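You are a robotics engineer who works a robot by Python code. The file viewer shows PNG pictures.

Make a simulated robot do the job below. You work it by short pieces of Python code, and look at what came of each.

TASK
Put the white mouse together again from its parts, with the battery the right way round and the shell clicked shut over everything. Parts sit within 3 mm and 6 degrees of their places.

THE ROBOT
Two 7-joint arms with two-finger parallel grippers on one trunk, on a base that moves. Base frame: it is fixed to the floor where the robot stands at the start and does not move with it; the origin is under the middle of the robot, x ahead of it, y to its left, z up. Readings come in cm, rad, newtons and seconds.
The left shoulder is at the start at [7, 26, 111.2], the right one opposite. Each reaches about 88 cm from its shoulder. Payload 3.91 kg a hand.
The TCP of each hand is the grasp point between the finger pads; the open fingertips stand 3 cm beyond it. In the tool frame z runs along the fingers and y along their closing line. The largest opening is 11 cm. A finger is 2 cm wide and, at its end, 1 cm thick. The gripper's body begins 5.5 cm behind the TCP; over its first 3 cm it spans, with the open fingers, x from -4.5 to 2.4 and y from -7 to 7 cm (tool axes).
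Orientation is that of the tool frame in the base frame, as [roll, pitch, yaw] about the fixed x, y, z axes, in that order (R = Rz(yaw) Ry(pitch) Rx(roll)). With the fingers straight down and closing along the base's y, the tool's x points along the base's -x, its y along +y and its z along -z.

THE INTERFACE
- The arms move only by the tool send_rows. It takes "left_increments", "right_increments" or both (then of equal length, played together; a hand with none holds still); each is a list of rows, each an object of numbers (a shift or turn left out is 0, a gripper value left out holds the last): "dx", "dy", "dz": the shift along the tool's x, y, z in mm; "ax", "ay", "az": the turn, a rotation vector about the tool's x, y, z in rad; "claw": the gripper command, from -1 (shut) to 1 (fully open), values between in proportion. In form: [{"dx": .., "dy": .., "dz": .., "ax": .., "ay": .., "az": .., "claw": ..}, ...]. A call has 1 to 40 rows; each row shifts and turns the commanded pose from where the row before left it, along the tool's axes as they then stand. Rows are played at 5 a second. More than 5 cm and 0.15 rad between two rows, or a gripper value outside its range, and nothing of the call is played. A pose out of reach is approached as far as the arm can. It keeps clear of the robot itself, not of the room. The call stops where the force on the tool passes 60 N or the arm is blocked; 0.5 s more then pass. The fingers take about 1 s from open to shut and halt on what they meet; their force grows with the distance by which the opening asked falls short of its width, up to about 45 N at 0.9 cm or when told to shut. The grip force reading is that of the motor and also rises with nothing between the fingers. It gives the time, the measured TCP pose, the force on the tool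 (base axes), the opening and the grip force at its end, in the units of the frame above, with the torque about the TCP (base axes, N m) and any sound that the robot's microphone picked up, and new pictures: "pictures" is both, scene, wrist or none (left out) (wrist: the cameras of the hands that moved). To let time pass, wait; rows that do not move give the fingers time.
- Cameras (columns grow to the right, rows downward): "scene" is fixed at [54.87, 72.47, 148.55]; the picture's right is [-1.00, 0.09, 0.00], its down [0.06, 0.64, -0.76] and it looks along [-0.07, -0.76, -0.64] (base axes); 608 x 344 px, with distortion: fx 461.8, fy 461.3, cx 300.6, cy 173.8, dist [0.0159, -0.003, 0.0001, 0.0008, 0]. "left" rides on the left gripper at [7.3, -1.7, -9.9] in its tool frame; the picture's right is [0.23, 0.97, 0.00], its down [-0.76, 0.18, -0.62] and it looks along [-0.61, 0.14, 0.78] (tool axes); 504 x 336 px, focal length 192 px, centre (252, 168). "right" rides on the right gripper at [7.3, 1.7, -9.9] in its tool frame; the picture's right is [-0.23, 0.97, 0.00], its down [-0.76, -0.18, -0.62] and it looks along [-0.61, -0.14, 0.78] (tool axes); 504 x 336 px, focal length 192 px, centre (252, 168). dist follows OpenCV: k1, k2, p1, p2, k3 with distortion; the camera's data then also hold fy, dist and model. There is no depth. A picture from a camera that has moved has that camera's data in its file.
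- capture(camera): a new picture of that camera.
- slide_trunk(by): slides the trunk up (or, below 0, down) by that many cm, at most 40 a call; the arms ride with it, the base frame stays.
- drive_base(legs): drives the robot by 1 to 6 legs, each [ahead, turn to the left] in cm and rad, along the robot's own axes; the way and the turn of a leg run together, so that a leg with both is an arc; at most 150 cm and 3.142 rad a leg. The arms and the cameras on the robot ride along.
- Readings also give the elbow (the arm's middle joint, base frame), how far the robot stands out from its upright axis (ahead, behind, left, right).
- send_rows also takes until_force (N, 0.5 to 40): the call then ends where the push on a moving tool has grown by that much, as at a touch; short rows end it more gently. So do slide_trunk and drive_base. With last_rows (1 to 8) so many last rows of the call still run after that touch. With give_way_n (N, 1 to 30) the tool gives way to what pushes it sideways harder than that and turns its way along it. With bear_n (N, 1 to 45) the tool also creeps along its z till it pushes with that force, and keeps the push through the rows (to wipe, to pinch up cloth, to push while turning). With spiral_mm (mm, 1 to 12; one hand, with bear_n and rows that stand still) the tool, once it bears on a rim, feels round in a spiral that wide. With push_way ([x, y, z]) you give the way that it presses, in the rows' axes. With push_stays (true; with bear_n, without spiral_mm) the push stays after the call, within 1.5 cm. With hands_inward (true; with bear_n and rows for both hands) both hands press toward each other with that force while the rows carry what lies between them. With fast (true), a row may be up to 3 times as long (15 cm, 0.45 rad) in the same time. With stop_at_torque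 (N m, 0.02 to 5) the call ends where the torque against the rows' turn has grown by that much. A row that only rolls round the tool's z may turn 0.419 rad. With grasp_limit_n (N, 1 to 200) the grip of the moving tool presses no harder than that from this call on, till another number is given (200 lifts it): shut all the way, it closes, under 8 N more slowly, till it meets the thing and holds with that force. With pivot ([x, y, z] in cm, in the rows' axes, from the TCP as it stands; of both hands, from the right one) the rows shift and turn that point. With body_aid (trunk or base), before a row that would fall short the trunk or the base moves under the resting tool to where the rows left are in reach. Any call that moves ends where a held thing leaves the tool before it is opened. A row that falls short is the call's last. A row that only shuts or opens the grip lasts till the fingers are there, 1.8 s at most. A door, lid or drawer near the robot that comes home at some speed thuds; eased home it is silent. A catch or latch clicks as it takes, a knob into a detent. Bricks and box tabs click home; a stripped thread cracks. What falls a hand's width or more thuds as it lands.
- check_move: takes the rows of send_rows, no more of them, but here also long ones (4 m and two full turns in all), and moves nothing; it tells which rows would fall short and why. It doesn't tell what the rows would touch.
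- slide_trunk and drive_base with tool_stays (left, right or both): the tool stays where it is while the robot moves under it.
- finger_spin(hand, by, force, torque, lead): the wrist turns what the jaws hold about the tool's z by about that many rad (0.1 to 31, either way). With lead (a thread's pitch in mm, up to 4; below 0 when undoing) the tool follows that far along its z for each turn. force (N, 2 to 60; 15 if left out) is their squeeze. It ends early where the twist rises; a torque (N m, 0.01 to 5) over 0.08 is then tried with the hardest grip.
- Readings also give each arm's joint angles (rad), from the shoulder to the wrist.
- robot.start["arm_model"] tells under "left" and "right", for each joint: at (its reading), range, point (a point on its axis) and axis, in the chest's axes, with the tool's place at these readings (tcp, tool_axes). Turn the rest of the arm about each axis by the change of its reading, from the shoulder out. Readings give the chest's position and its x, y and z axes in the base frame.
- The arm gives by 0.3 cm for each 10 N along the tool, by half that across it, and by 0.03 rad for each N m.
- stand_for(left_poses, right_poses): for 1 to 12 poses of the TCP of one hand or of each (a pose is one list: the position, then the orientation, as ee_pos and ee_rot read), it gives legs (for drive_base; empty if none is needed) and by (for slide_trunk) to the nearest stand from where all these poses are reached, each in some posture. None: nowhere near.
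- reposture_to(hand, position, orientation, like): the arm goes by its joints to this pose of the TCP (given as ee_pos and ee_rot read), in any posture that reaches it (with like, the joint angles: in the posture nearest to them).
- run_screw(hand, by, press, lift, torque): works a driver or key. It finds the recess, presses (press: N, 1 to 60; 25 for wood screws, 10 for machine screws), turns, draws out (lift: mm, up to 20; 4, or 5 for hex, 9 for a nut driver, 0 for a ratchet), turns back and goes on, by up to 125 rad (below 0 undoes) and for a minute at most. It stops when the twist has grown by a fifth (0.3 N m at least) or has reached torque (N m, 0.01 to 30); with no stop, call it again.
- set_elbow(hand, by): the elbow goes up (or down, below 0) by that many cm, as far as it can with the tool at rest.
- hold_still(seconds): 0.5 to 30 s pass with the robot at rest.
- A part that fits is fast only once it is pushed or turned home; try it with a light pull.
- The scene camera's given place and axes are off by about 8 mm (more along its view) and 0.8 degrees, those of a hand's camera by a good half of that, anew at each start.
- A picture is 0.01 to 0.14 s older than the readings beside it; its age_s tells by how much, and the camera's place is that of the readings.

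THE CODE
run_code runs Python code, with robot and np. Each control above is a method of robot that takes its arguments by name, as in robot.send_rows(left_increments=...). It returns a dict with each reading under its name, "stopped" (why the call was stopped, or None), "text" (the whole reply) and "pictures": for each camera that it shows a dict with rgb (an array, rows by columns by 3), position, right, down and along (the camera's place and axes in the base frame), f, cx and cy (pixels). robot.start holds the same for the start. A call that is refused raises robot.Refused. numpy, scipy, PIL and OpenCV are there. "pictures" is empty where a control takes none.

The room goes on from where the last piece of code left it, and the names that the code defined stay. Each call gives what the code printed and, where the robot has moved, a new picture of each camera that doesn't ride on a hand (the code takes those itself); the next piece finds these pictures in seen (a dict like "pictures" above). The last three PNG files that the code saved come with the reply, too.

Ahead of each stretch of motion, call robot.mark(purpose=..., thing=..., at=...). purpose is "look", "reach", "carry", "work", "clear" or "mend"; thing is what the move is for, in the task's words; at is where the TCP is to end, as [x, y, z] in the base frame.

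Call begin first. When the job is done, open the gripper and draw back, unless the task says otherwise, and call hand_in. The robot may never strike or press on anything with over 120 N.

Request:
begin()

```text
The code runs in /workdir/runs/start0.
time: 0.0
left_ee_pos: [51.22, 26.26, 108.64]
left_ee_rot: [-3.141, 0.0, -3.141]
left_ft_force: [0.0, 0.0, 0.6]
left_ft_torque: [-0.04, 0.01, -0.01]
left_opening: 10.98
left_grip_force: 0.0
left_joint angles: [2.342, 0.52, -2.026, 1.712, -1.459, 0.642, 2.642]
left_elbow: [32.63, 42.5, 133.99]
right_ee_pos: [35.83, -14.63, 106.19]
right_ee_rot: [3.138, 0.0, 3.141]
right_ft_force: [0.6, 0.8, 0.3]
right_ft_torque: [0.03, 0.01, 0.03]
right_opening: 11.0
right_grip_force: 0.0
right_joint angles: [2.239, 0.445, -1.538, 2.311, -1.365, 0.654, -2.763]
right_elbow: [34.98, -39.42, 133.3]
trunk travel left (down, up): [-62.2, 31.8]
robot x, y, heading: [-0.06, 0.04, 0.004]
stands out: [56.4, 28.4, 50.3, 45.8]
chest position: [0.07, 0.11, 111.1]
chest axes: [[1.0, 0.0, -0.0002], [0.0, 1.0, 0.0], [0.0002, 0.0, 1.0]]
at 0 s; pictures: scene
```

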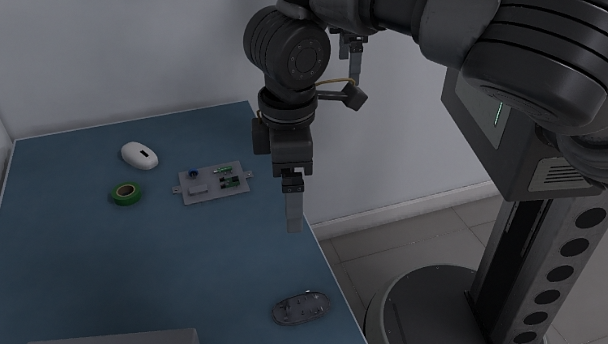

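```python
from PIL import Image
import cv2
print(robot.start.keys())
print(robot.start['text'])
print(robot.start['arm_model'])
P={}
for c in ['scene','left','right']:
    r=robot.capture(camera=c)
    p=r['pictures'][c]; P[c]=p
    print(c,{k:v for k,v in p.items() if k!='rgb'})
    im=Image.fromarray(p['rgb'])
    im.resize((im.width*3,im.height*3),Image.LANCZOS).save(f'{c}0.png')
```

```text
dict_keys(['stopped', 'text', 'time', 'left_ee_pos', 'left_ee_rot', 'left_ft_force', 'left_ft_torque', 'left_opening', 'left_grip_force', 'left_joint angles', 'left_elbow', 'right_ee_pos', 'right_ee_rot', 'right_ft_force', 'right_ft_torque', 'right_opening', 'right_grip_force', 'right_joint angles', 'right_elbow', 'trunk travel left (down, up)', 'robot x, y, heading', 'stands out', 'chest position', 'chest axes', 'pictures', 'arm_model'])
time: 0.0
left_ee_pos: [51.22, 26.26, 108.64]
left_ee_rot: [-3.141, 0.0, -3.141]
left_ft_force: [0.0, 0.0, 0.6]
left_ft_torque: [-0.04, 0.01, -0.01]
left_opening: 10.98
left_grip_force: 0.0
left_joint angles: [2.342, 0.52, -2.026, 1.712, -1.459, 0.642, 2.642]
left_elbow: [32.63, 42.5, 133.99]
right_ee_pos: [35.83, -14.63, 106.19]
right_ee_rot: [3.138, 0.0, 3.141]
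right_ft_force: [0.6, 0.8, 0.3]
right_ft_torque: [0.03, 0.01, 0.03]
right_opening: 11.0
right_grip_force: 0.0
right_joint angles: [2.239, 0.445, -1.538, 2.311, -1.365, 0.654, -2.763]
right_elbow: [34.98, -39.42, 133.3]
trunk travel left (down, up): [-62.2, 31.8]
robot x, y, heading: [-0.06, 0.04, 0.004]
stands out: [56.4, 28.4, 50.3, 45.8]
chest position: [0.07, 0.11, 111.1]
chest axes: [[1.0, 0.0, -0.0002], [0.0, 1.0, 0.0], [0.0002, 0.0, 1.0]]
{'left': {'at': [2.34241, 0.52081, -2.0265, 1.71147, -1.45997, 0.64158, 2.6433], 'range': [[-1.15192, 2.96706], [-0.40143, 2.56563], [-2.56563, 2.56563], [0.03491, 2.51327], [-1.46608, 1.46608], [-2.00713, 2.00713], [-3.00197, 3.00197]], 'point': [[6.98, 18.77, 0.01], [6.98, 26.01, 0.01], [14.04, 31.66, 6.88], [32.45, 42.42, 22.89], [47.02, 24.09, 22.69], [51.09, 26.31, 16.48], [51.09, 26.31, 10.98]], 'axis': [[0.0, -1.0, 0.0], [-0.6974, 0.0, 0.7167], [-0.6217, -0.4975, -0.605], [0.4693, 0.3817, -0.7962], [-0.7035, -0.3834, -0.5984], [-0.4785, 0.8781, 0.0], [0.0001, 0.0, 1.0]], 'slides': [False, False, False, False, False, False, False], 'tcp': [51.09, 26.31, -2.52], 'tool_axes': [[-1.0, -0.0006, 0.0001], [-0.0006, 1.0, 0.0], [-0.0001, 0.0, -1.0]]}, 'right': {'at': [2.23891, 0.44454, -1.53781, 2.31116, -1.36467, 0.65467, -2.76338], 'range': [[-1.15192, 2.96706], [-0.40143, 2.56563], [-2.56563, 2.56563], [0.03491, 2.51327], [-1.46608, 1.46608], [-2.00713, 2.00713], [-3.00197, 3.00197]], 'point': [[6.98, -18.78, 0.01], [6.98, -26.02, 0.01], [15.03, -30.9, 6.36], [34.78, -39.5, 22.08], [31.4, -16.4, 20.22], [35.8, -14.66, 14.08], [35.8, -14.65, 8.58]], 'axis': [[0.0, -1.0, 0.0], [0.6196, 0.0, -0.7849], [0.7086, -0.4301, 0.5594], [-0.6304, -0.0298, 0.7757], [0.7369, 0.2912, 0.6101], [-0.3679, 0.9299, 0.0006], [0.0011, 0.0011, -1.0]],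 'slides': [False, False, False, False, False, False, False], 'tcp': [35.82, -14.64, -4.92], 'tool_axes': [[-1.0, 0.0014, -0.0011], [0.0014, 1.0, 0.0011], [0.0011, 0.0011, -1.0]]}}
scene {'position': array([ 54.87,  72.47, 148.55]), 'right': array([-0.9955,  0.0946,  0.    ]), 'down': array([ 0.061 ,  0.642 , -0.7643]), 'along': array([-0.0723, -0.7608, -0.6449]), 'f': 461.8, 'cx': 300.6, 'cy': 173.8, 'fy': 461.3, 'dist': array([ 0.0159, -0.003 ,  0.0001,  0.0008,  0.    ]), 'model': 'radial', 'age_s': 0.092}
left {'position': array([ 43.8 ,  24.62, 118.58]), 'right': array([-0.2279,  0.9737, -0.0014]), 'down': array([0.7612, 0.1791, 0.6234]), 'along': array([ 0.6072,  0.141 , -0.7819]), 'f': 191.9, 'cx': 252.0, 'cy': 168.0, 'age_s': 0.046}
right {'position': array([ 28.63, -12.76, 116.01]), 'right': array([0.23  , 0.9732, 0.001 ]), 'down': array([ 0.76  , -0.1802,  0.6244]), 'along': array([ 0.6079, -0.1428, -0.781 ]), 'f': 191.9, 'cx': 252.0, 'cy': 168.0, 'age_s': 0.038}
at 0 s; pictures: scene0.png, left0.png, right0.png
```

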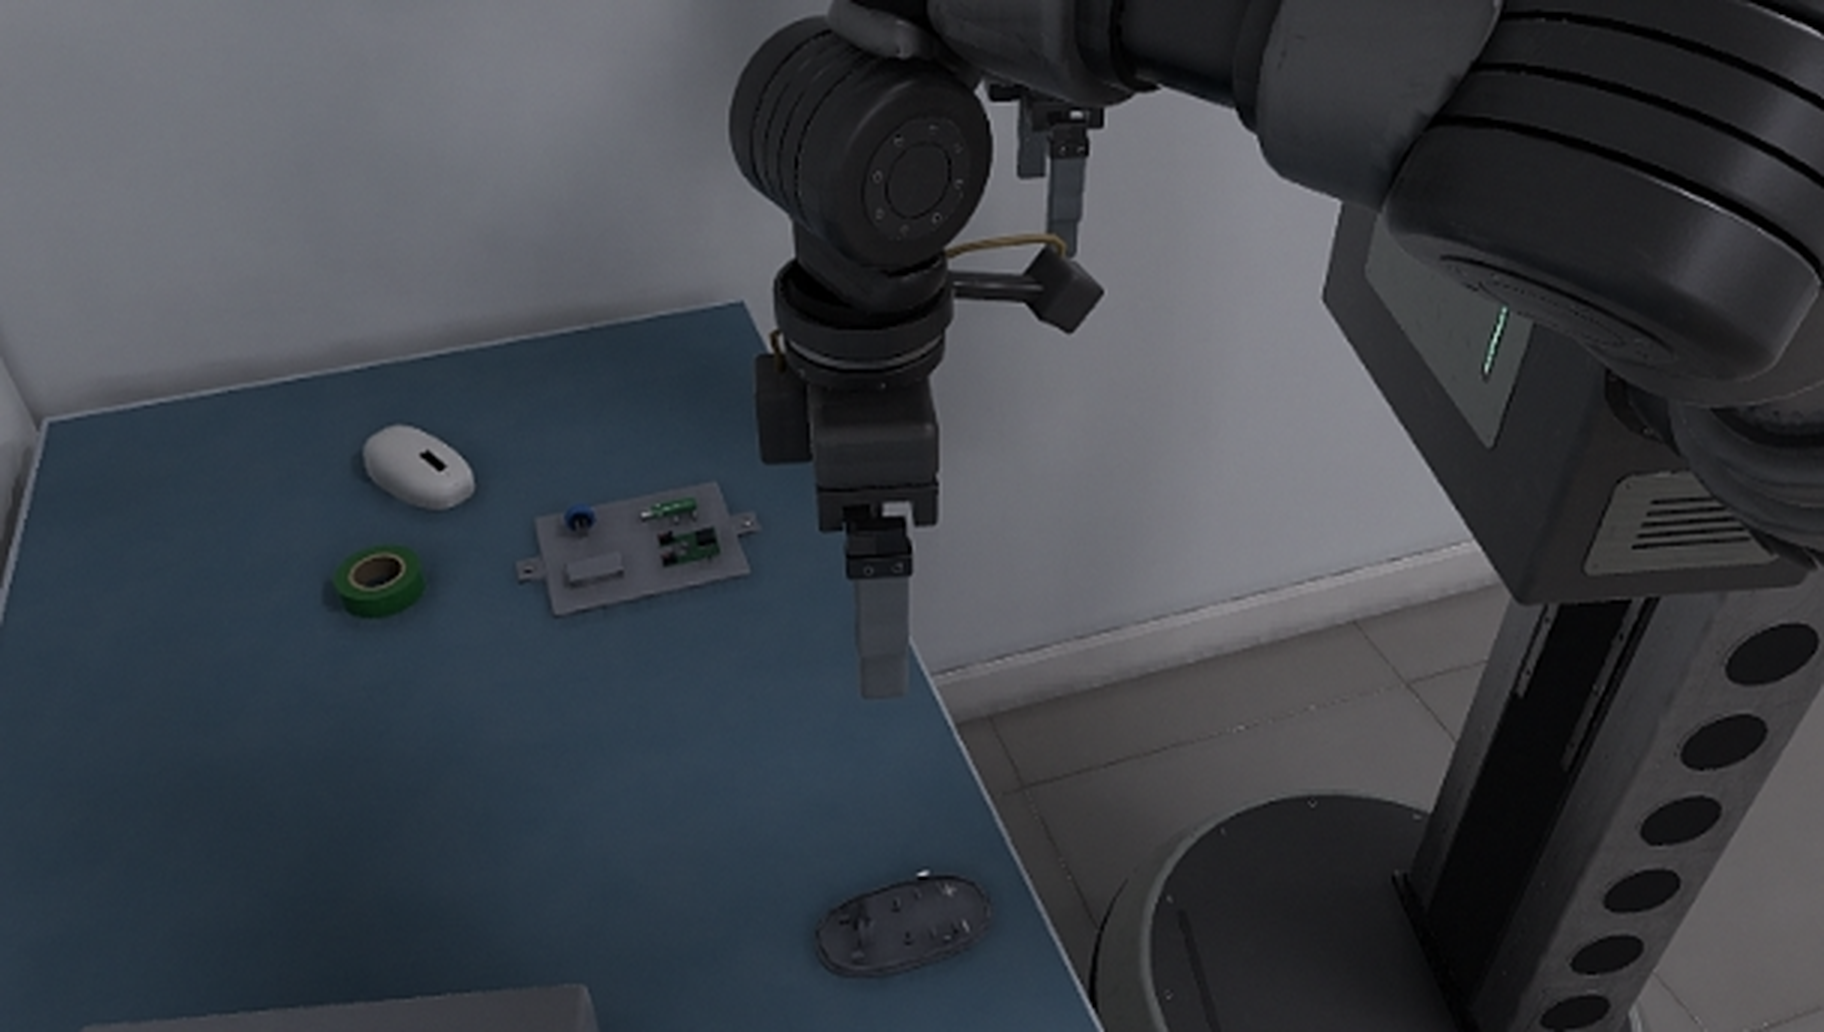

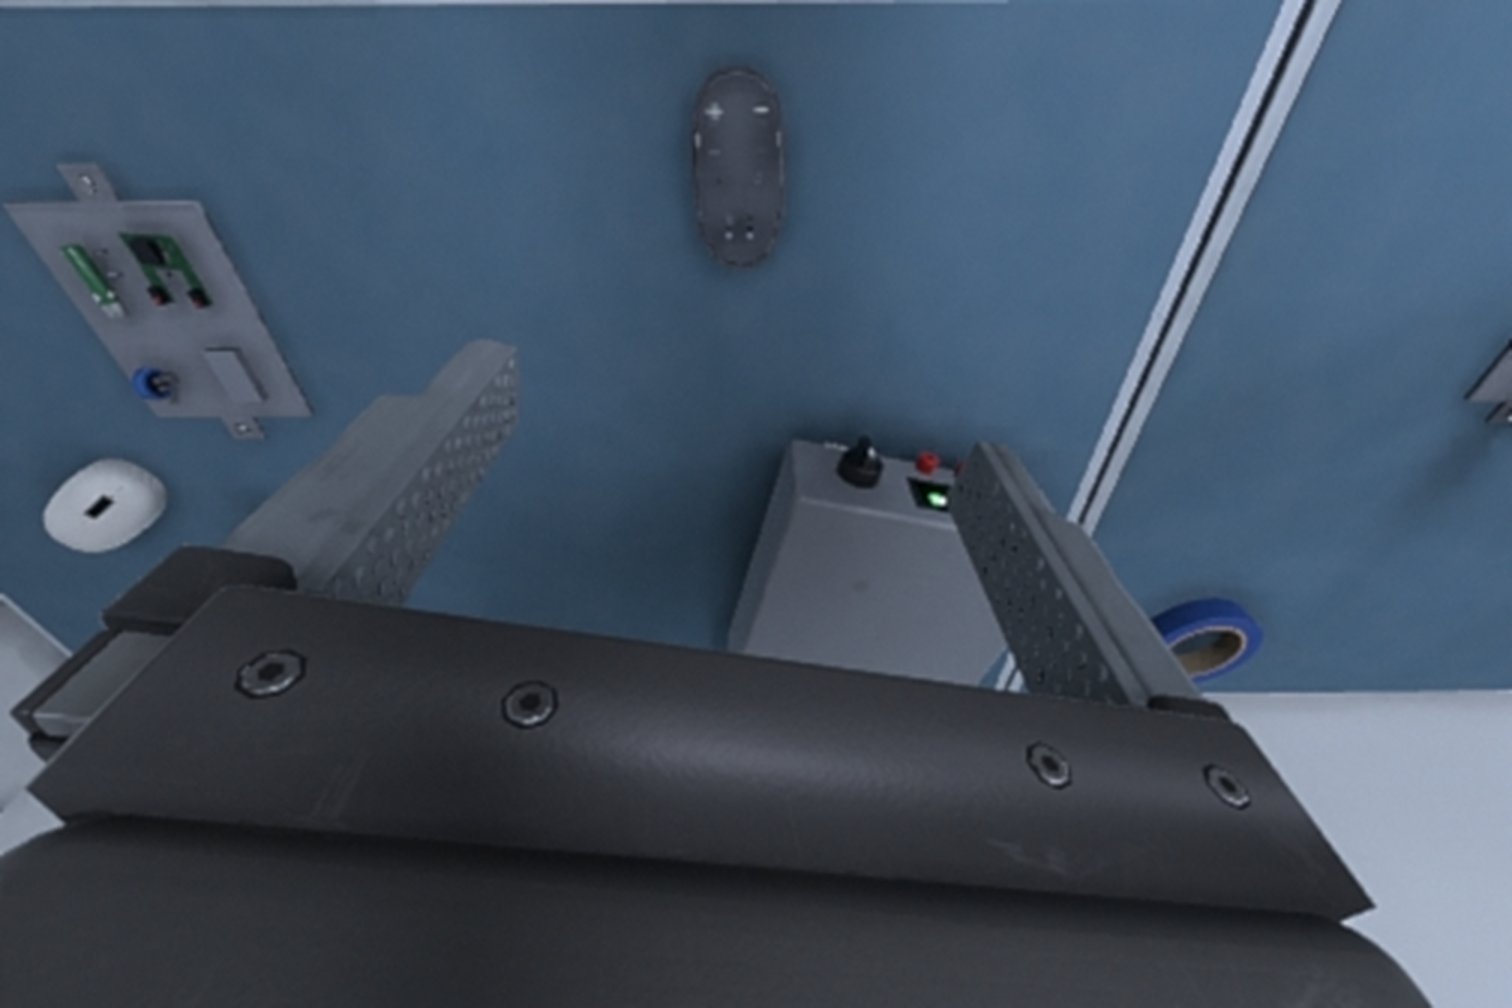

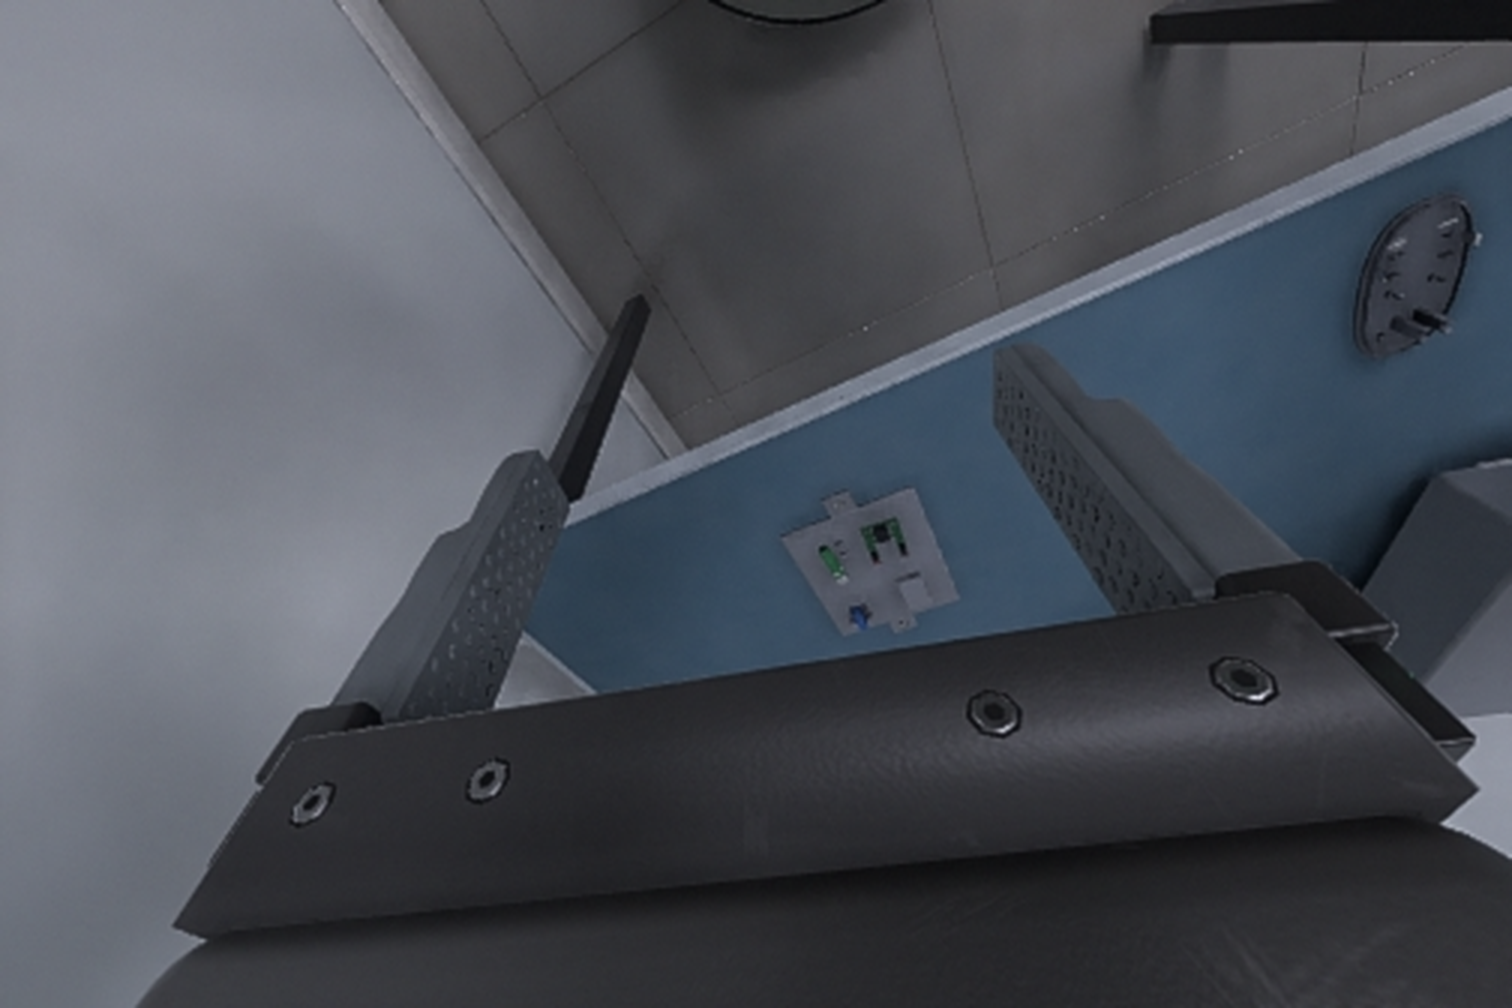

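```python
def crop(p,box,s=10,gain=1.0,grid=True):
    x0,y0,x1,y1=box
    a=p['rgb'][y0:y1,x0:x1].astype(np.float32)
    a=cv2.resize(a,None,fx=s,fy=s,interpolation=cv2.INTER_CUBIC)*gain
    a=np.clip(a,0,255).astype(np.uint8).copy()
    if grid:
        st=10 if (x1-x0)<=160 else 20
        for x in range((x0//st+1)*st,x1,st):
            X=int((x-x0+0.5)*s); cv2.line(a,(X,0),(X,8),(255,255,0),1); cv2.putText(a,str(x),(X-12,20),0,0.4,(255,255,0),1)
        for y in range((y0//st+1)*st,y1,st):
            Y=int((y-y0+0.5)*s); cv2.line(a,(0,Y),(8,Y),(255,255,0),1); cv2.putText(a,str(y),(10,Y+4),0,0.4,(255,255,0),1)
    return a
def save(a,n): Image.fromarray(a).save(n)
def hcat(*L):
    h=max(a.shape[0] for a in L)
    return np.hstack([np.pad(a,((0,h-a.shape[0]),(0,6),(0,0))) for a in L])
save(hcat(crop(P['scene'],(265,280,340,335),10,2.0),crop(P['left'],(220,15,275,95),10,1.5),crop(P['right'],(440,55,504,130),10,1.8)),'a.png')
save(crop(P['scene'],(165,150,260,212),16,1.8),'b.png')
save(hcat(crop(P['left'],(0,50,110,150),9,1.4),crop(P['right'],(255,155,325,220),12,1.6)),'c.png')
```

```text
at 0 s; pictures: a.png, b.png, c.png
```

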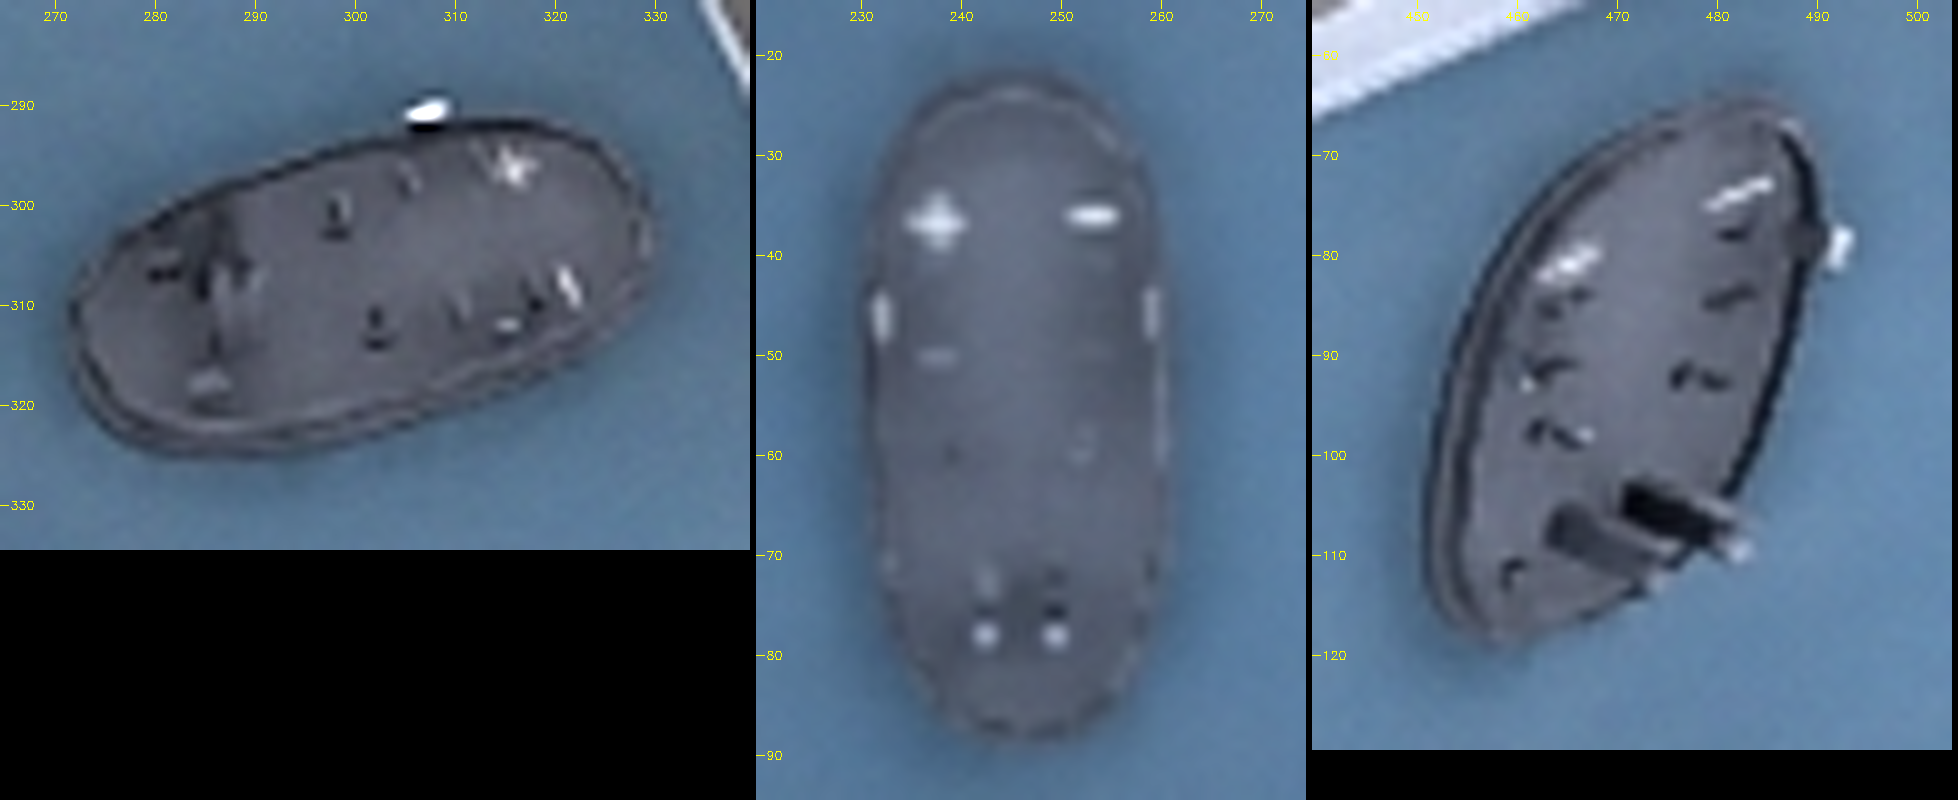

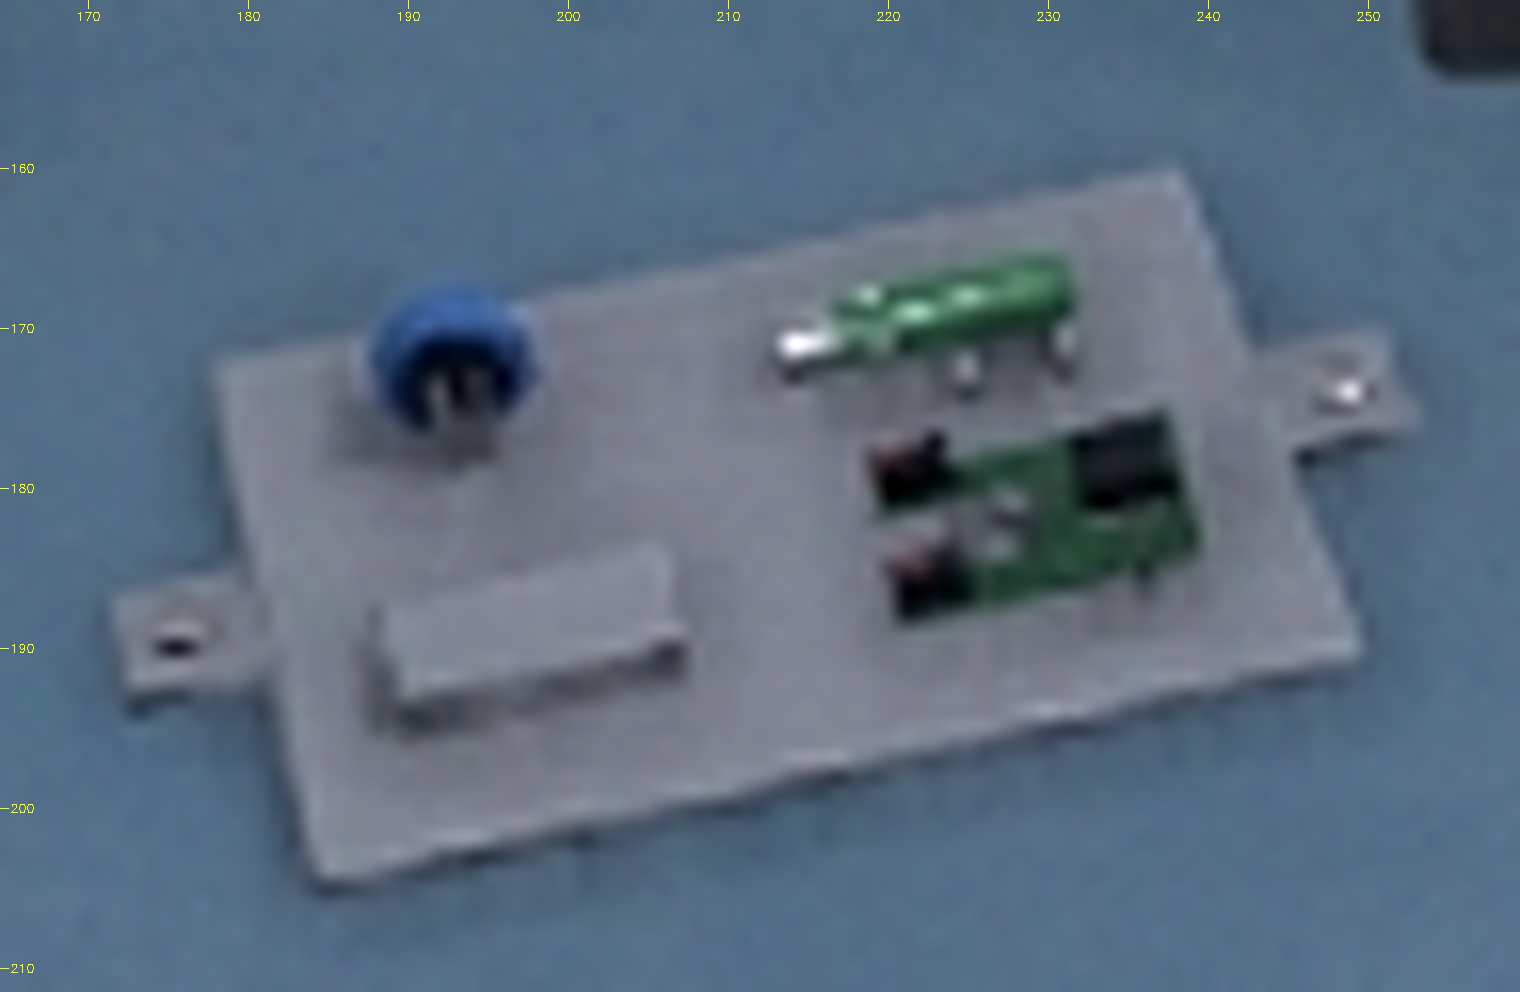

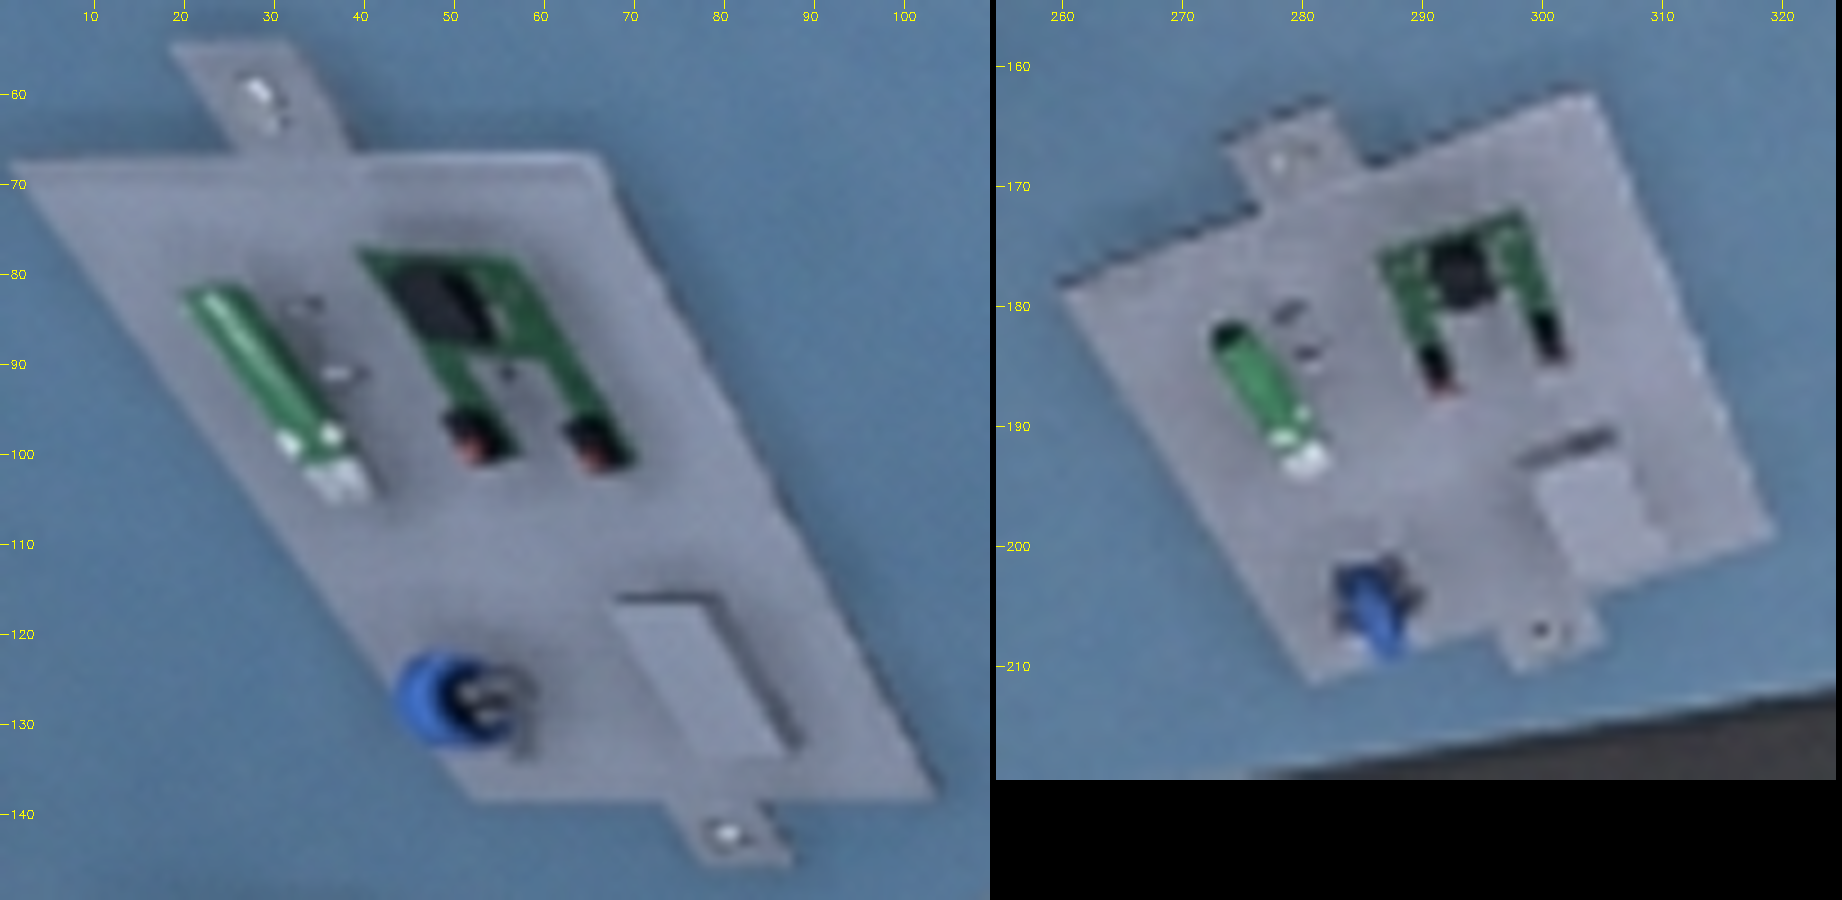

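```python
from scipy.spatial.transform import Rotation as Rot
from scipy.optimize import least_squares
np.set_printoptions(precision=3,suppress=True,linewidth=160)
def camR(p): return np.array([p['right'],p['down'],p['along']]).T
def ray(p,uv):
    x=(uv[0]-p['cx'])/p['f']; y=(uv[1]-p['cy'])/p.get('fy',p['f'])
    if 'dist' in p:
        K=np.array([[p['f'],0,p['cx']],[0,p['fy'],p['cy']],[0,0,1]])
        x,y=cv2.undistortPoints(np.array([[uv]],float),K,p['dist'])[0,0]
    d=camR(p)@np.array([x,y,1]); return np.array(p['position']),d/np.linalg.norm(d)
def proj(p,X):
    X=np.atleast_2d(X); c=(X-p['position'])@camR(p)
    if 'dist' in p:
        K=np.array([[p['f'],0,p['cx']],[0,p['fy'],p['cy']],[0,0,1]])
        return cv2.projectPoints(c,np.zeros(3),np.zeros(3),K,p['dist'])[0][:,0]
    return np.c_[c[:,0]/c[:,2]*p['f']+p['cx'],c[:,1]/c[:,2]*p['f']+p['cy']]
def tri(obs):
    A=np.zeros((3,3));b=np.zeros(3)
    for p,uv in obs:
        o,d=ray(p,uv);M=np.eye(3)-np.outer(d,d);A+=M;b+=M@o
    X=np.linalg.solve(A,b)
    return X,[np.round(proj(p,X)[0]-uv,1).tolist() for p,uv in obs]
def onz(p,uv,z):
    o,d=ray(p,uv);return o+d*(z-o[2])/d[2]
S,L,R=P['scene'],P['left'],P['right']
F0={'plus':[(S,(316,296.3)),(L,(237.7,36.7)),(R,(465.3,80.8))],
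'minus':[(S,(321.5,308.2)),(L,(253.2,36)),(R,(482.3,73.8))],
'cplus':[(S,(307.2,290.6)),(L,(232,46))],
'cminus':[(S,(315.2,311.9)),(L,(259,45.6)),(R,(492.2,79))],
'trayA':[(S,(238.3,160)),(L,(0.5,67.5)),(R,(259.3,178.5))],
'trayB':[(S,(249.7,190.3)),(L,(66,66.7)),(R,(304,162))],
'trayC':[(S,(184.2,204.7)),(L,(104,138.3)),(R,(319.5,199))],
'trayD':[(S,(177.8,172)),(L,(52,138.5)),(R,(280.5,211.7))],
'screw1':[(S,(248.5,173.6)),(L,(28.7,61)),(R,(279,167.8))],
'screw2':[(S,(175.6,189.3)),(L,(80.5,142)),(R,(300.6,207))],
'wheel':[(S,(192.8,172.2)),(L,(50,127.3)),(R,(286,205.5))],
'red1':[(S,(220,178.2)),(L,(51.7,99.5)),(R,(291.5,187))],
'red2':[(S,(221.2,184.6)),(L,(65.5,100.3)),(R,(301,184.2))],
'battip':[(S,(214.5,171)),(L,(37,103)),(R,(280.3,192.8))],
'slot':[(S,(144,153.3)),(L,(32.7,168.7))],
}
for k,o in F0.items(): print(k,*tri(o))
```

```text
plus [47.25  23.278 78.049] [[0.9, -1.6], [2.7, 0.6], [-2.7, 1.2]]
minus [46.583 25.831 77.995] [[0.9, -1.5], [2.2, 0.8], [-2.6, 1.0]]
cplus [48.882 22.048 77.772] [[-0.1, 0.0], [0.0, -0.1]]
cminus [47.7   27.102 78.849] [[1.9, -1.2], [2.0, 1.1], [-3.1, 1.7]]
trayA [ 61.846 -18.651  78.284] [[-0.7, -3.9], [7.7, -0.5], [-0.2, -0.1]]
trayB [59.083 -6.931 78.241] [[-0.4, -3.3], [5.8, 0.2], [-0.6, -0.1]]
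trayC [73.584 -3.456 78.409] [[-0.9, -3.6], [4.4, -1.5], [-0.4, 0.2]]
trayD [ 76.22  -15.064  78.62 ] [[-1.1, -4.3], [5.4, -1.6], [-0.1, -0.2]]
screw1 [ 59.43  -13.099  78.277] [[-0.9, -3.8], [6.9, -0.5], [-0.3, -0.2]]
screw2 [76.003 -9.037 78.33 ] [[-0.6, -4.0], [5.4, -1.4], [-0.4, 0.3]]
wheel [ 72.286 -13.114  79.834] [[-0.8, -4.2], [6.0, -1.2], [-0.2, -0.2]]
red1 [ 65.863 -10.847  79.293] [[-0.5, -3.9], [6.5, -0.4], [-0.4, -0.1]]
red2 [65.455 -8.336 79.302] [[-0.3, -3.4], [5.6, -0.3], [-0.5, 0.0]]
battip [ 67.348 -14.001  79.199] [[-0.7, -4.6], [7.3, -0.6], [-0.3, -0.4]]
slot [ 84.233 -19.893  81.36 ] [[-0.8, -5.0], [6.6, -2.3]]
at 0 s; pictures: none, as the robot has not moved
```

```python
def corr(p,c):
    q=dict(p); R0=camR(p); U,_,Vt=np.linalg.svd(R0); R0=U@Vt
    q['position']=np.array(p['position'])+R0@c[:3]
    Rn=R0@Rot.from_rotvec(c[3:6]).as_matrix()
    q['right'],q['down'],q['along']=Rn.T
    return q
S['cam']='scene';L['cam']='left';R['cam']='right'
names=list(F0); X0=np.array([tri(F0[k])[0] for k in names])
ci={'scene':0,'left':1,'right':2}
def res(v):
    C=v[:18].reshape(3,6);X=v[18:].reshape(-1,3);r=[]
    cp={id(p):corr(p,C[ci[p['cam']]]) for p in (S,L,R)}
    for k,x in zip(names,X):
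        for p,uv in F0[k]: r+=list((proj(cp[id(p)],x)[0]-np.array(uv)-0.5)/0.5)
    r+=list(C[0,:3]/0.6)+list(C[0,3:]/0.01)+list(C[1:,:3].ravel()/0.3)+list(C[1:,3:].ravel()/0.006)
    z=[X[names.index(k),2] for k in ['trayA','trayB','trayC','trayD']]
    r+=list((z-np.mean(z))/0.03)
    return np.array(r)
s=least_squares(res,np.r_[np.zeros(18),X0.ravel()])
C=s.x[:18].reshape(3,6);print(C,np.sqrt(np.mean(s.fun**2)))
for k,x in zip(names,s.x[18:].reshape(-1,3)):print(k,x)
Sc,Lc,Rc=[corr(p,C[ci[p['cam']]]) for p in (S,L,R)]
def ortho(p,c,z,half,s,th=0,gain=1.5):
    # image up = +u, image left = +v
    n=int(2*half[0]*s);m=int(2*half[1]*s)
    u=half[0]-(np.arange(n)+.5)/s; v=half[1]-(np.arange(m)+.5)/s
    Uu,V=np.meshgrid(u,v,indexing='ij')
    X=np.stack([c[0]+Uu*np.cos(th)-V*np.sin(th),c[1]+Uu*np.sin(th)+V*np.cos(th),np.full_like(Uu,z)],-1).reshape(-1,3)
    uv=(proj(p,X)-0.5).reshape(n,m,2).astype(np.float32)
    a=cv2.remap(p['rgb'].astype(np.float32),uv[...,0],uv[...,1],cv2.INTER_CUBIC)
    return np.clip(a*gain,0,255).astype(np.uint8)
zt=s.x[18:].reshape(-1,3)[4,2]-0.3
save(hcat(ortho(Sc,(65,5),zt,(45,55),8),ortho(Lc,(65,5),zt,(45,55),8)),'a.png')
for uv in [(248,100),(366,343),(15,140)]: print(onz(Sc,uv,zt))
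for uv in [(264,147),(265,166),(243,218),(320,176)]: print(onz(Lc,uv,zt),onz(Lc,uv,zt+9))
print(tri([(Sc,(195,329)),(Lc,(265,166))]))
save(hcat(crop(S,(112,132,168,178),14,1.4),crop(L,(8,145,62,192),14,1.2)),'b.png')
```

```text
[[ 0.82  -0.218 -0.386  0.014 -0.005  0.002]
 [-0.174 -0.024  0.229  0.007  0.004  0.005]
 [ 0.091  0.072 -0.058 -0.    -0.     0.005]] 0.5105248656864533
plus [46.997 22.988 79.206]
minus [46.349 25.486 79.123]
cplus [48.465 22.303 80.124]
cminus [47.429 26.747 79.992]
trayA [ 61.335 -18.275  79.413]
trayB [58.58  -6.71  79.411]
trayC [72.946 -3.385 79.414]
trayD [ 75.666 -14.969  79.422]
screw1 [ 58.969 -12.816  79.381]
screw2 [75.38  -8.961 79.288]
wheel [ 71.681 -12.943  80.788]
red1 [ 65.289 -10.672  80.332]
red2 [64.898 -8.172 80.329]
battip [ 66.746 -13.811  80.242]
slot [ 83.801 -20.078  81.986]
[ 58.924 -47.987  79.113]
[39.929 32.661 79.113]
[119.765 -33.336  79.113]
[67.082 32.991 79.113] [61.783 31.04  88.113]
[72.569 34.761 79.113] [66.013 32.405 88.113]
[94.866 33.483 79.113] [83.2   31.419 88.113]
[72.534 50.128 79.113] [65.986 44.25  88.113]
(array([66.566, 32.642, 87.273]), [[-0.3, -0.2], [0.2, -0.2]])
at 0 s; pictures: a.png, b.png
```

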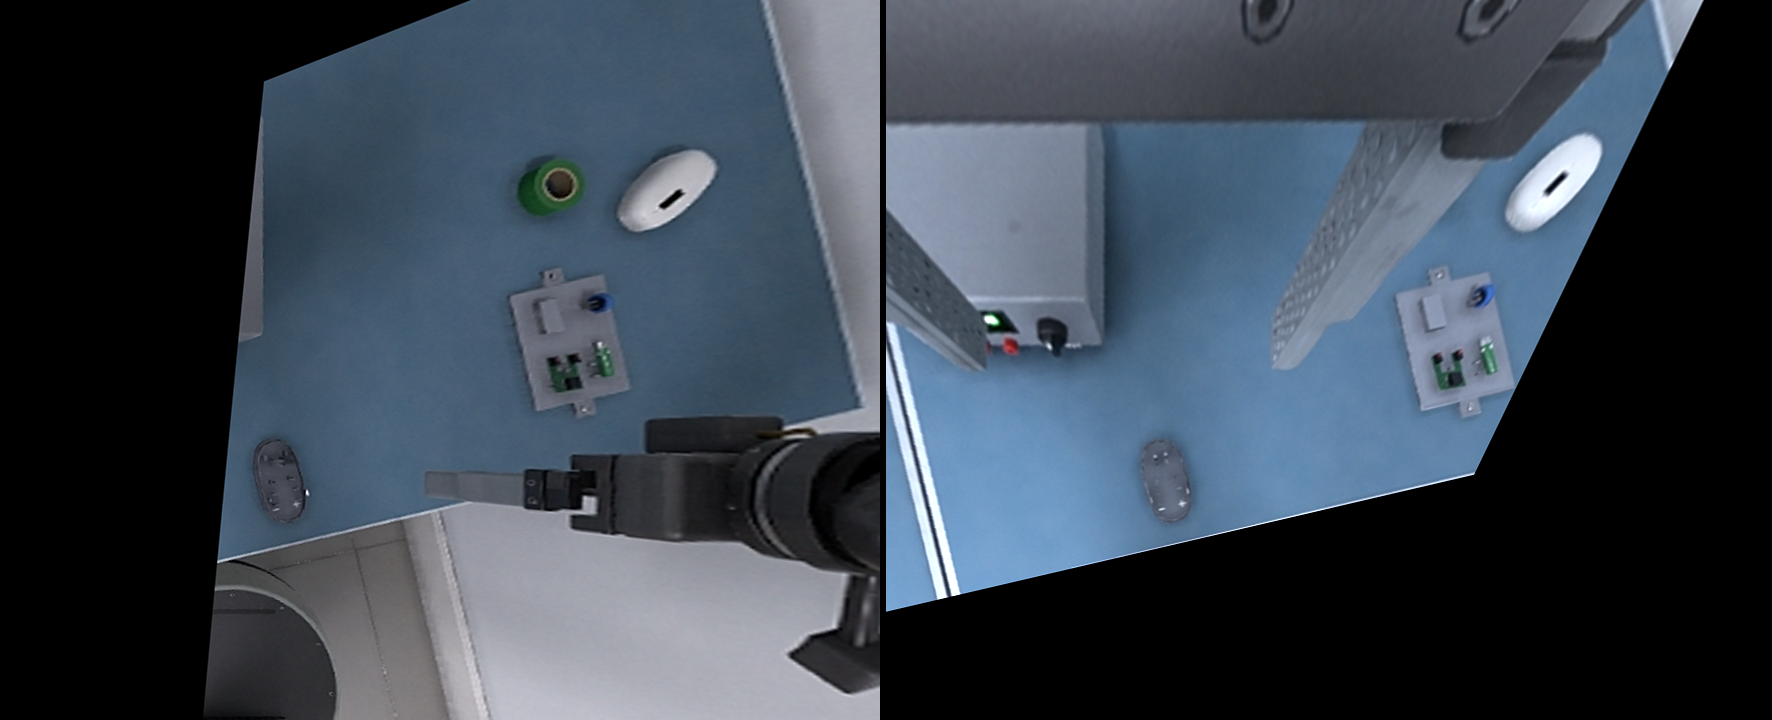

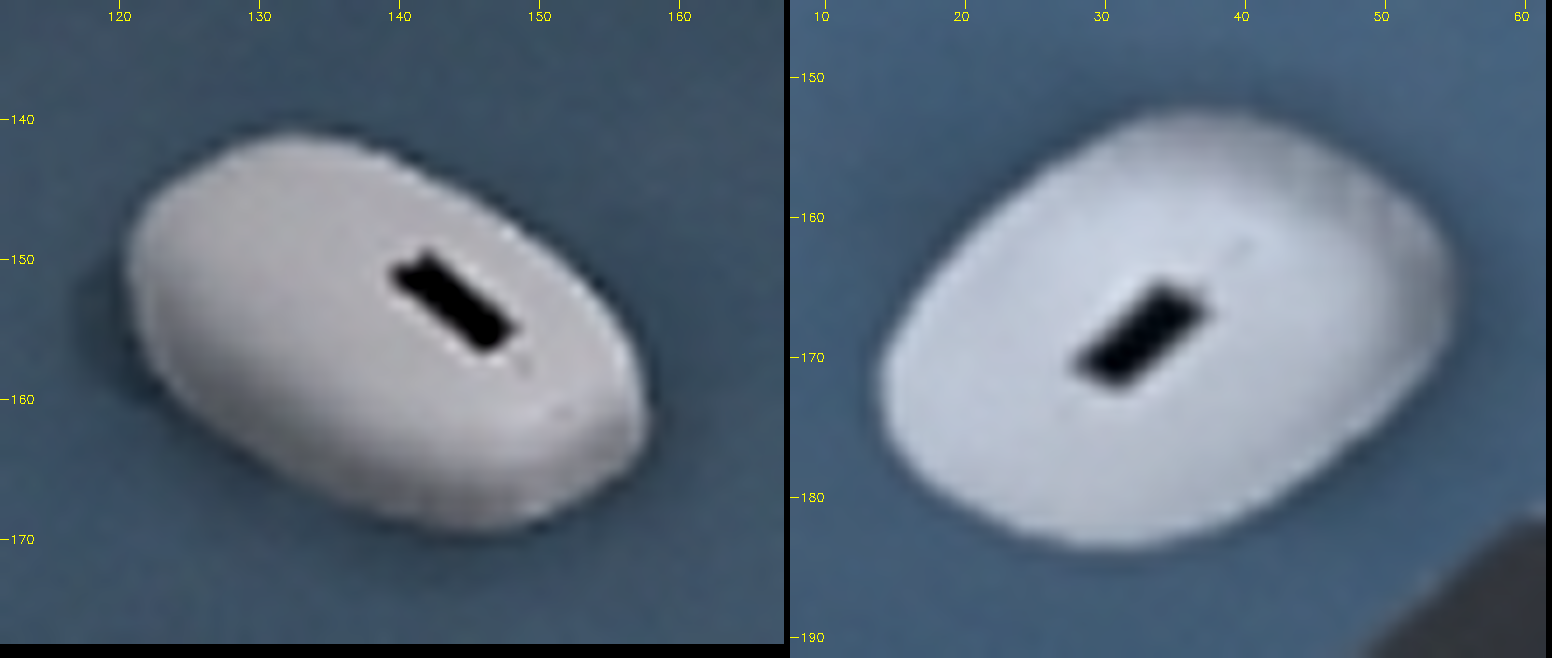

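```python
TH=0.2313
def Rz(a): return Rot.from_euler('z',a).as_matrix()
RD=np.diag([-1.,1,-1])
def Rdown(yaw): return Rz(yaw)@RD
def rpy(Rm): return Rot.from_matrix(Rm).as_euler('xyz')
def W(u,v,z=0): return Rz(TH)@np.array([u,v,z])
def UV(X): return np.asarray(X)@Rz(TH)
for k,x in zip(names,s.x[18:].reshape(-1,3)):print(k,UV(x))
a=onz(Sc,(141,150.5),82);b=onz(Sc,(147.7,156.2),82);print(np.degrees(np.arctan2(*(b-a)[1::-1])))
a=onz(Lc,(29.8,172),82);b=onz(Lc,(36.3,166),82);print(np.degrees(np.arctan2(*(b-a)[1::-1])))
AM=robot.start['arm_model']
def fk(h,q):
    m=AM[h];Rm=np.eye(3);t=np.zeros(3);pts=[]
    for i in range(7):
        p=np.array(m['point'][i]);ax=np.array(m['axis'][i]);ax=ax/np.linalg.norm(ax)
        pts.append(Rm@p+t)
        Ri=Rot.from_rotvec(ax*(q[i]-m['at'][i])).as_matrix()
        t=t+Rm@(p-Ri@p);Rm=Rm@Ri
    return Rm@np.array(m['tcp'])+t,Rm@np.array(m['tool_axes']).T,np.array(pts)
def ik(h,X,Rm,q0,chest,hd,w=0.02):
    Xc=Rz(-hd)@(np.array(X)-chest);Rc_=Rz(-hd)@Rm
    rg=np.array(AM[h]['range'])
    def f(q):
        p,r,_=fk(h,q);return np.r_[p-Xc,30*Rot.from_matrix(r@Rc_.T).as_rotvec(),w*(q-q0)]
    s_=least_squares(f,np.clip(q0,rg[:,0]+.021,rg[:,1]-.021),bounds=(rg[:,0]+.02,rg[:,1]-.02))
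    return s_.x,np.linalg.norm(s_.fun[:6]),Rz(hd)@fk(h,s_.x)[2][3]+chest
poses={'board':((63.5,-9.8,83),TH),'wheel':((71.7,-13,84.5),TH),'bat':((64.5,-14.3,83),TH),'base':((50,25,83),TH),'basebat':((48,24.5,83),TH-np.pi/2),'shell':((85,-21.5,83),np.radians(-42)),'baseshell':((50,25,84),TH-np.pi)}
print(robot.stand_for(right_poses=[list(p)+list(rpy(Rdown(y))) for p,y in poses.values()])['text'])
q0=np.array(AM['right']['at'])
for ch,hd in [((13,1.5,111.1),TH),((16,2,111.1),TH),((16,0,111.1),0)]:
    print(ch,hd)
    for k,(p,y) in poses.items():
        qq=q0.copy();qq[6]=np.clip(qq[6]-(y-hd),-2.9,2.9)
        q,e,el=ik('right',p,Rdown(y),qq,np.array(ch),hd);print(k,q,round(e,2),UV(el))
```

```text
plus [51.015 11.602 79.206]
minus [50.957 14.182 79.123]
cplus [52.287 10.599 80.124]
cminus [52.298 15.162 79.992]
trayA [ 55.512 -31.849  79.413]
trayB [ 55.481 -19.96   79.411]
trayC [ 70.227 -20.017  79.414]
trayD [ 70.219 -31.916  79.422]
screw1 [ 54.461 -25.993  79.381]
screw2 [ 71.319 -26.003  79.288]
wheel [ 66.805 -29.031  80.788]
red1 [ 61.104 -25.355  80.332]
red2 [ 61.297 -22.831  80.329]
battip [ 61.802 -28.744  80.242]
slot [ 76.967 -38.754  81.986]
128.58146783976076
135.90415666020303
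legs: [[0.0, 0.588], [27.04, 0.0], [0.0, -0.588]]
by: 0.0
(13, 1.5, 111.1) 0.2313
board [ 2.122  0.246 -2.546  2.135 -0.676  0.059 -2.982] 3.78 [ 52.94  -35.061 128.389]
wheel [ 2.133  0.275 -2.546  2.006 -0.747  0.113 -2.982] 9.14 [ 52.55  -36.148 128.619]
bat [ 2.123  0.332 -2.546  2.195 -0.753 -0.006 -2.982] 5.94 [ 52.257 -38.226 128.006]
base [ 1.635 -0.381 -1.713  1.345 -1.42   0.094 -2.982] 0.12 [ 53.918 -10.609 112.847]
basebat [ 1.618 -0.381 -1.683  1.417 -1.446  0.063 -1.341] 0.11 [ 53.934 -10.598 112.366]
shell [ 1.869  0.43  -2.546  1.113 -0.876  0.592 -2.982] 0.11 [ 54.305 -41.727 118.985]
baseshell [ 1.644 -0.381 -1.686  1.343 -1.446  0.099  0.156] 0.05 [ 53.89  -10.599 113.258]
(16, 2, 111.1) 0.2313
board [ 2.128  0.271 -2.546  2.216 -0.671  0.014 -2.982] 2.43 [ 55.703 -36.181 128.481]
wheel [ 2.148  0.298 -2.546  2.089 -0.748  0.079 -2.982] 7.75 [ 55.152 -37.197 128.978]
bat [ 1.705  0.647 -1.811  2.316 -1.446 -0.083 -2.982] 4.68 [ 54.835 -48.148 114.65 ]
base [ 1.615 -0.381 -1.677  1.454 -1.446  0.054 -2.876] 0.35 [ 56.971 -10.797 112.281]
basebat [ 1.612 -0.381 -1.669  1.533 -1.446  0.042 -1.226] 0.56 [ 56.971 -10.795 112.219]
shell [ 1.889  0.529 -2.427  1.274 -0.97   0.453 -2.982] 0.0 [ 55.747 -45.093 119.417]
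baseshell [ 1.642 -0.381 -1.67   1.462 -1.446  0.078  0.274] 0.31 [ 56.925 -10.795 113.212]
(16, 0, 111.1) 0
board [ 2.153 -0.105 -2.546  1.972 -0.481  0.2   -2.982] 3.13 [ 49.524 -32.537 129.574]
wheel [ 2.147 -0.064 -2.546  1.831 -0.552  0.273 -2.982] 8.28 [ 49.452 -34.129 129.466]
bat [ 2.15  -0.027 -2.546  2.035 -0.549  0.134 -2.982] 5.42 [ 49.179 -35.466 129.647]
base [ 1.599 -0.381 -1.651  1.553 -1.298 -0.005 -2.982] 8.64 [ 53.352 -21.882 111.805]
basebat [ 1.528 -0.381 -1.591  1.557 -1.38  -0.054 -1.443] 8.5 [ 53.323 -21.866 109.58 ]
shell [ 1.79   0.061 -2.546  0.887 -0.857  0.739 -2.982] 0.04 [ 52.8   -39.76  116.846]
baseshell [ 1.572 -0.381 -1.597  1.511 -1.359 -0.014  0.09 ] 8.5 [ 53.357 -21.875 111.055]
at 0 s; pictures: scene
```

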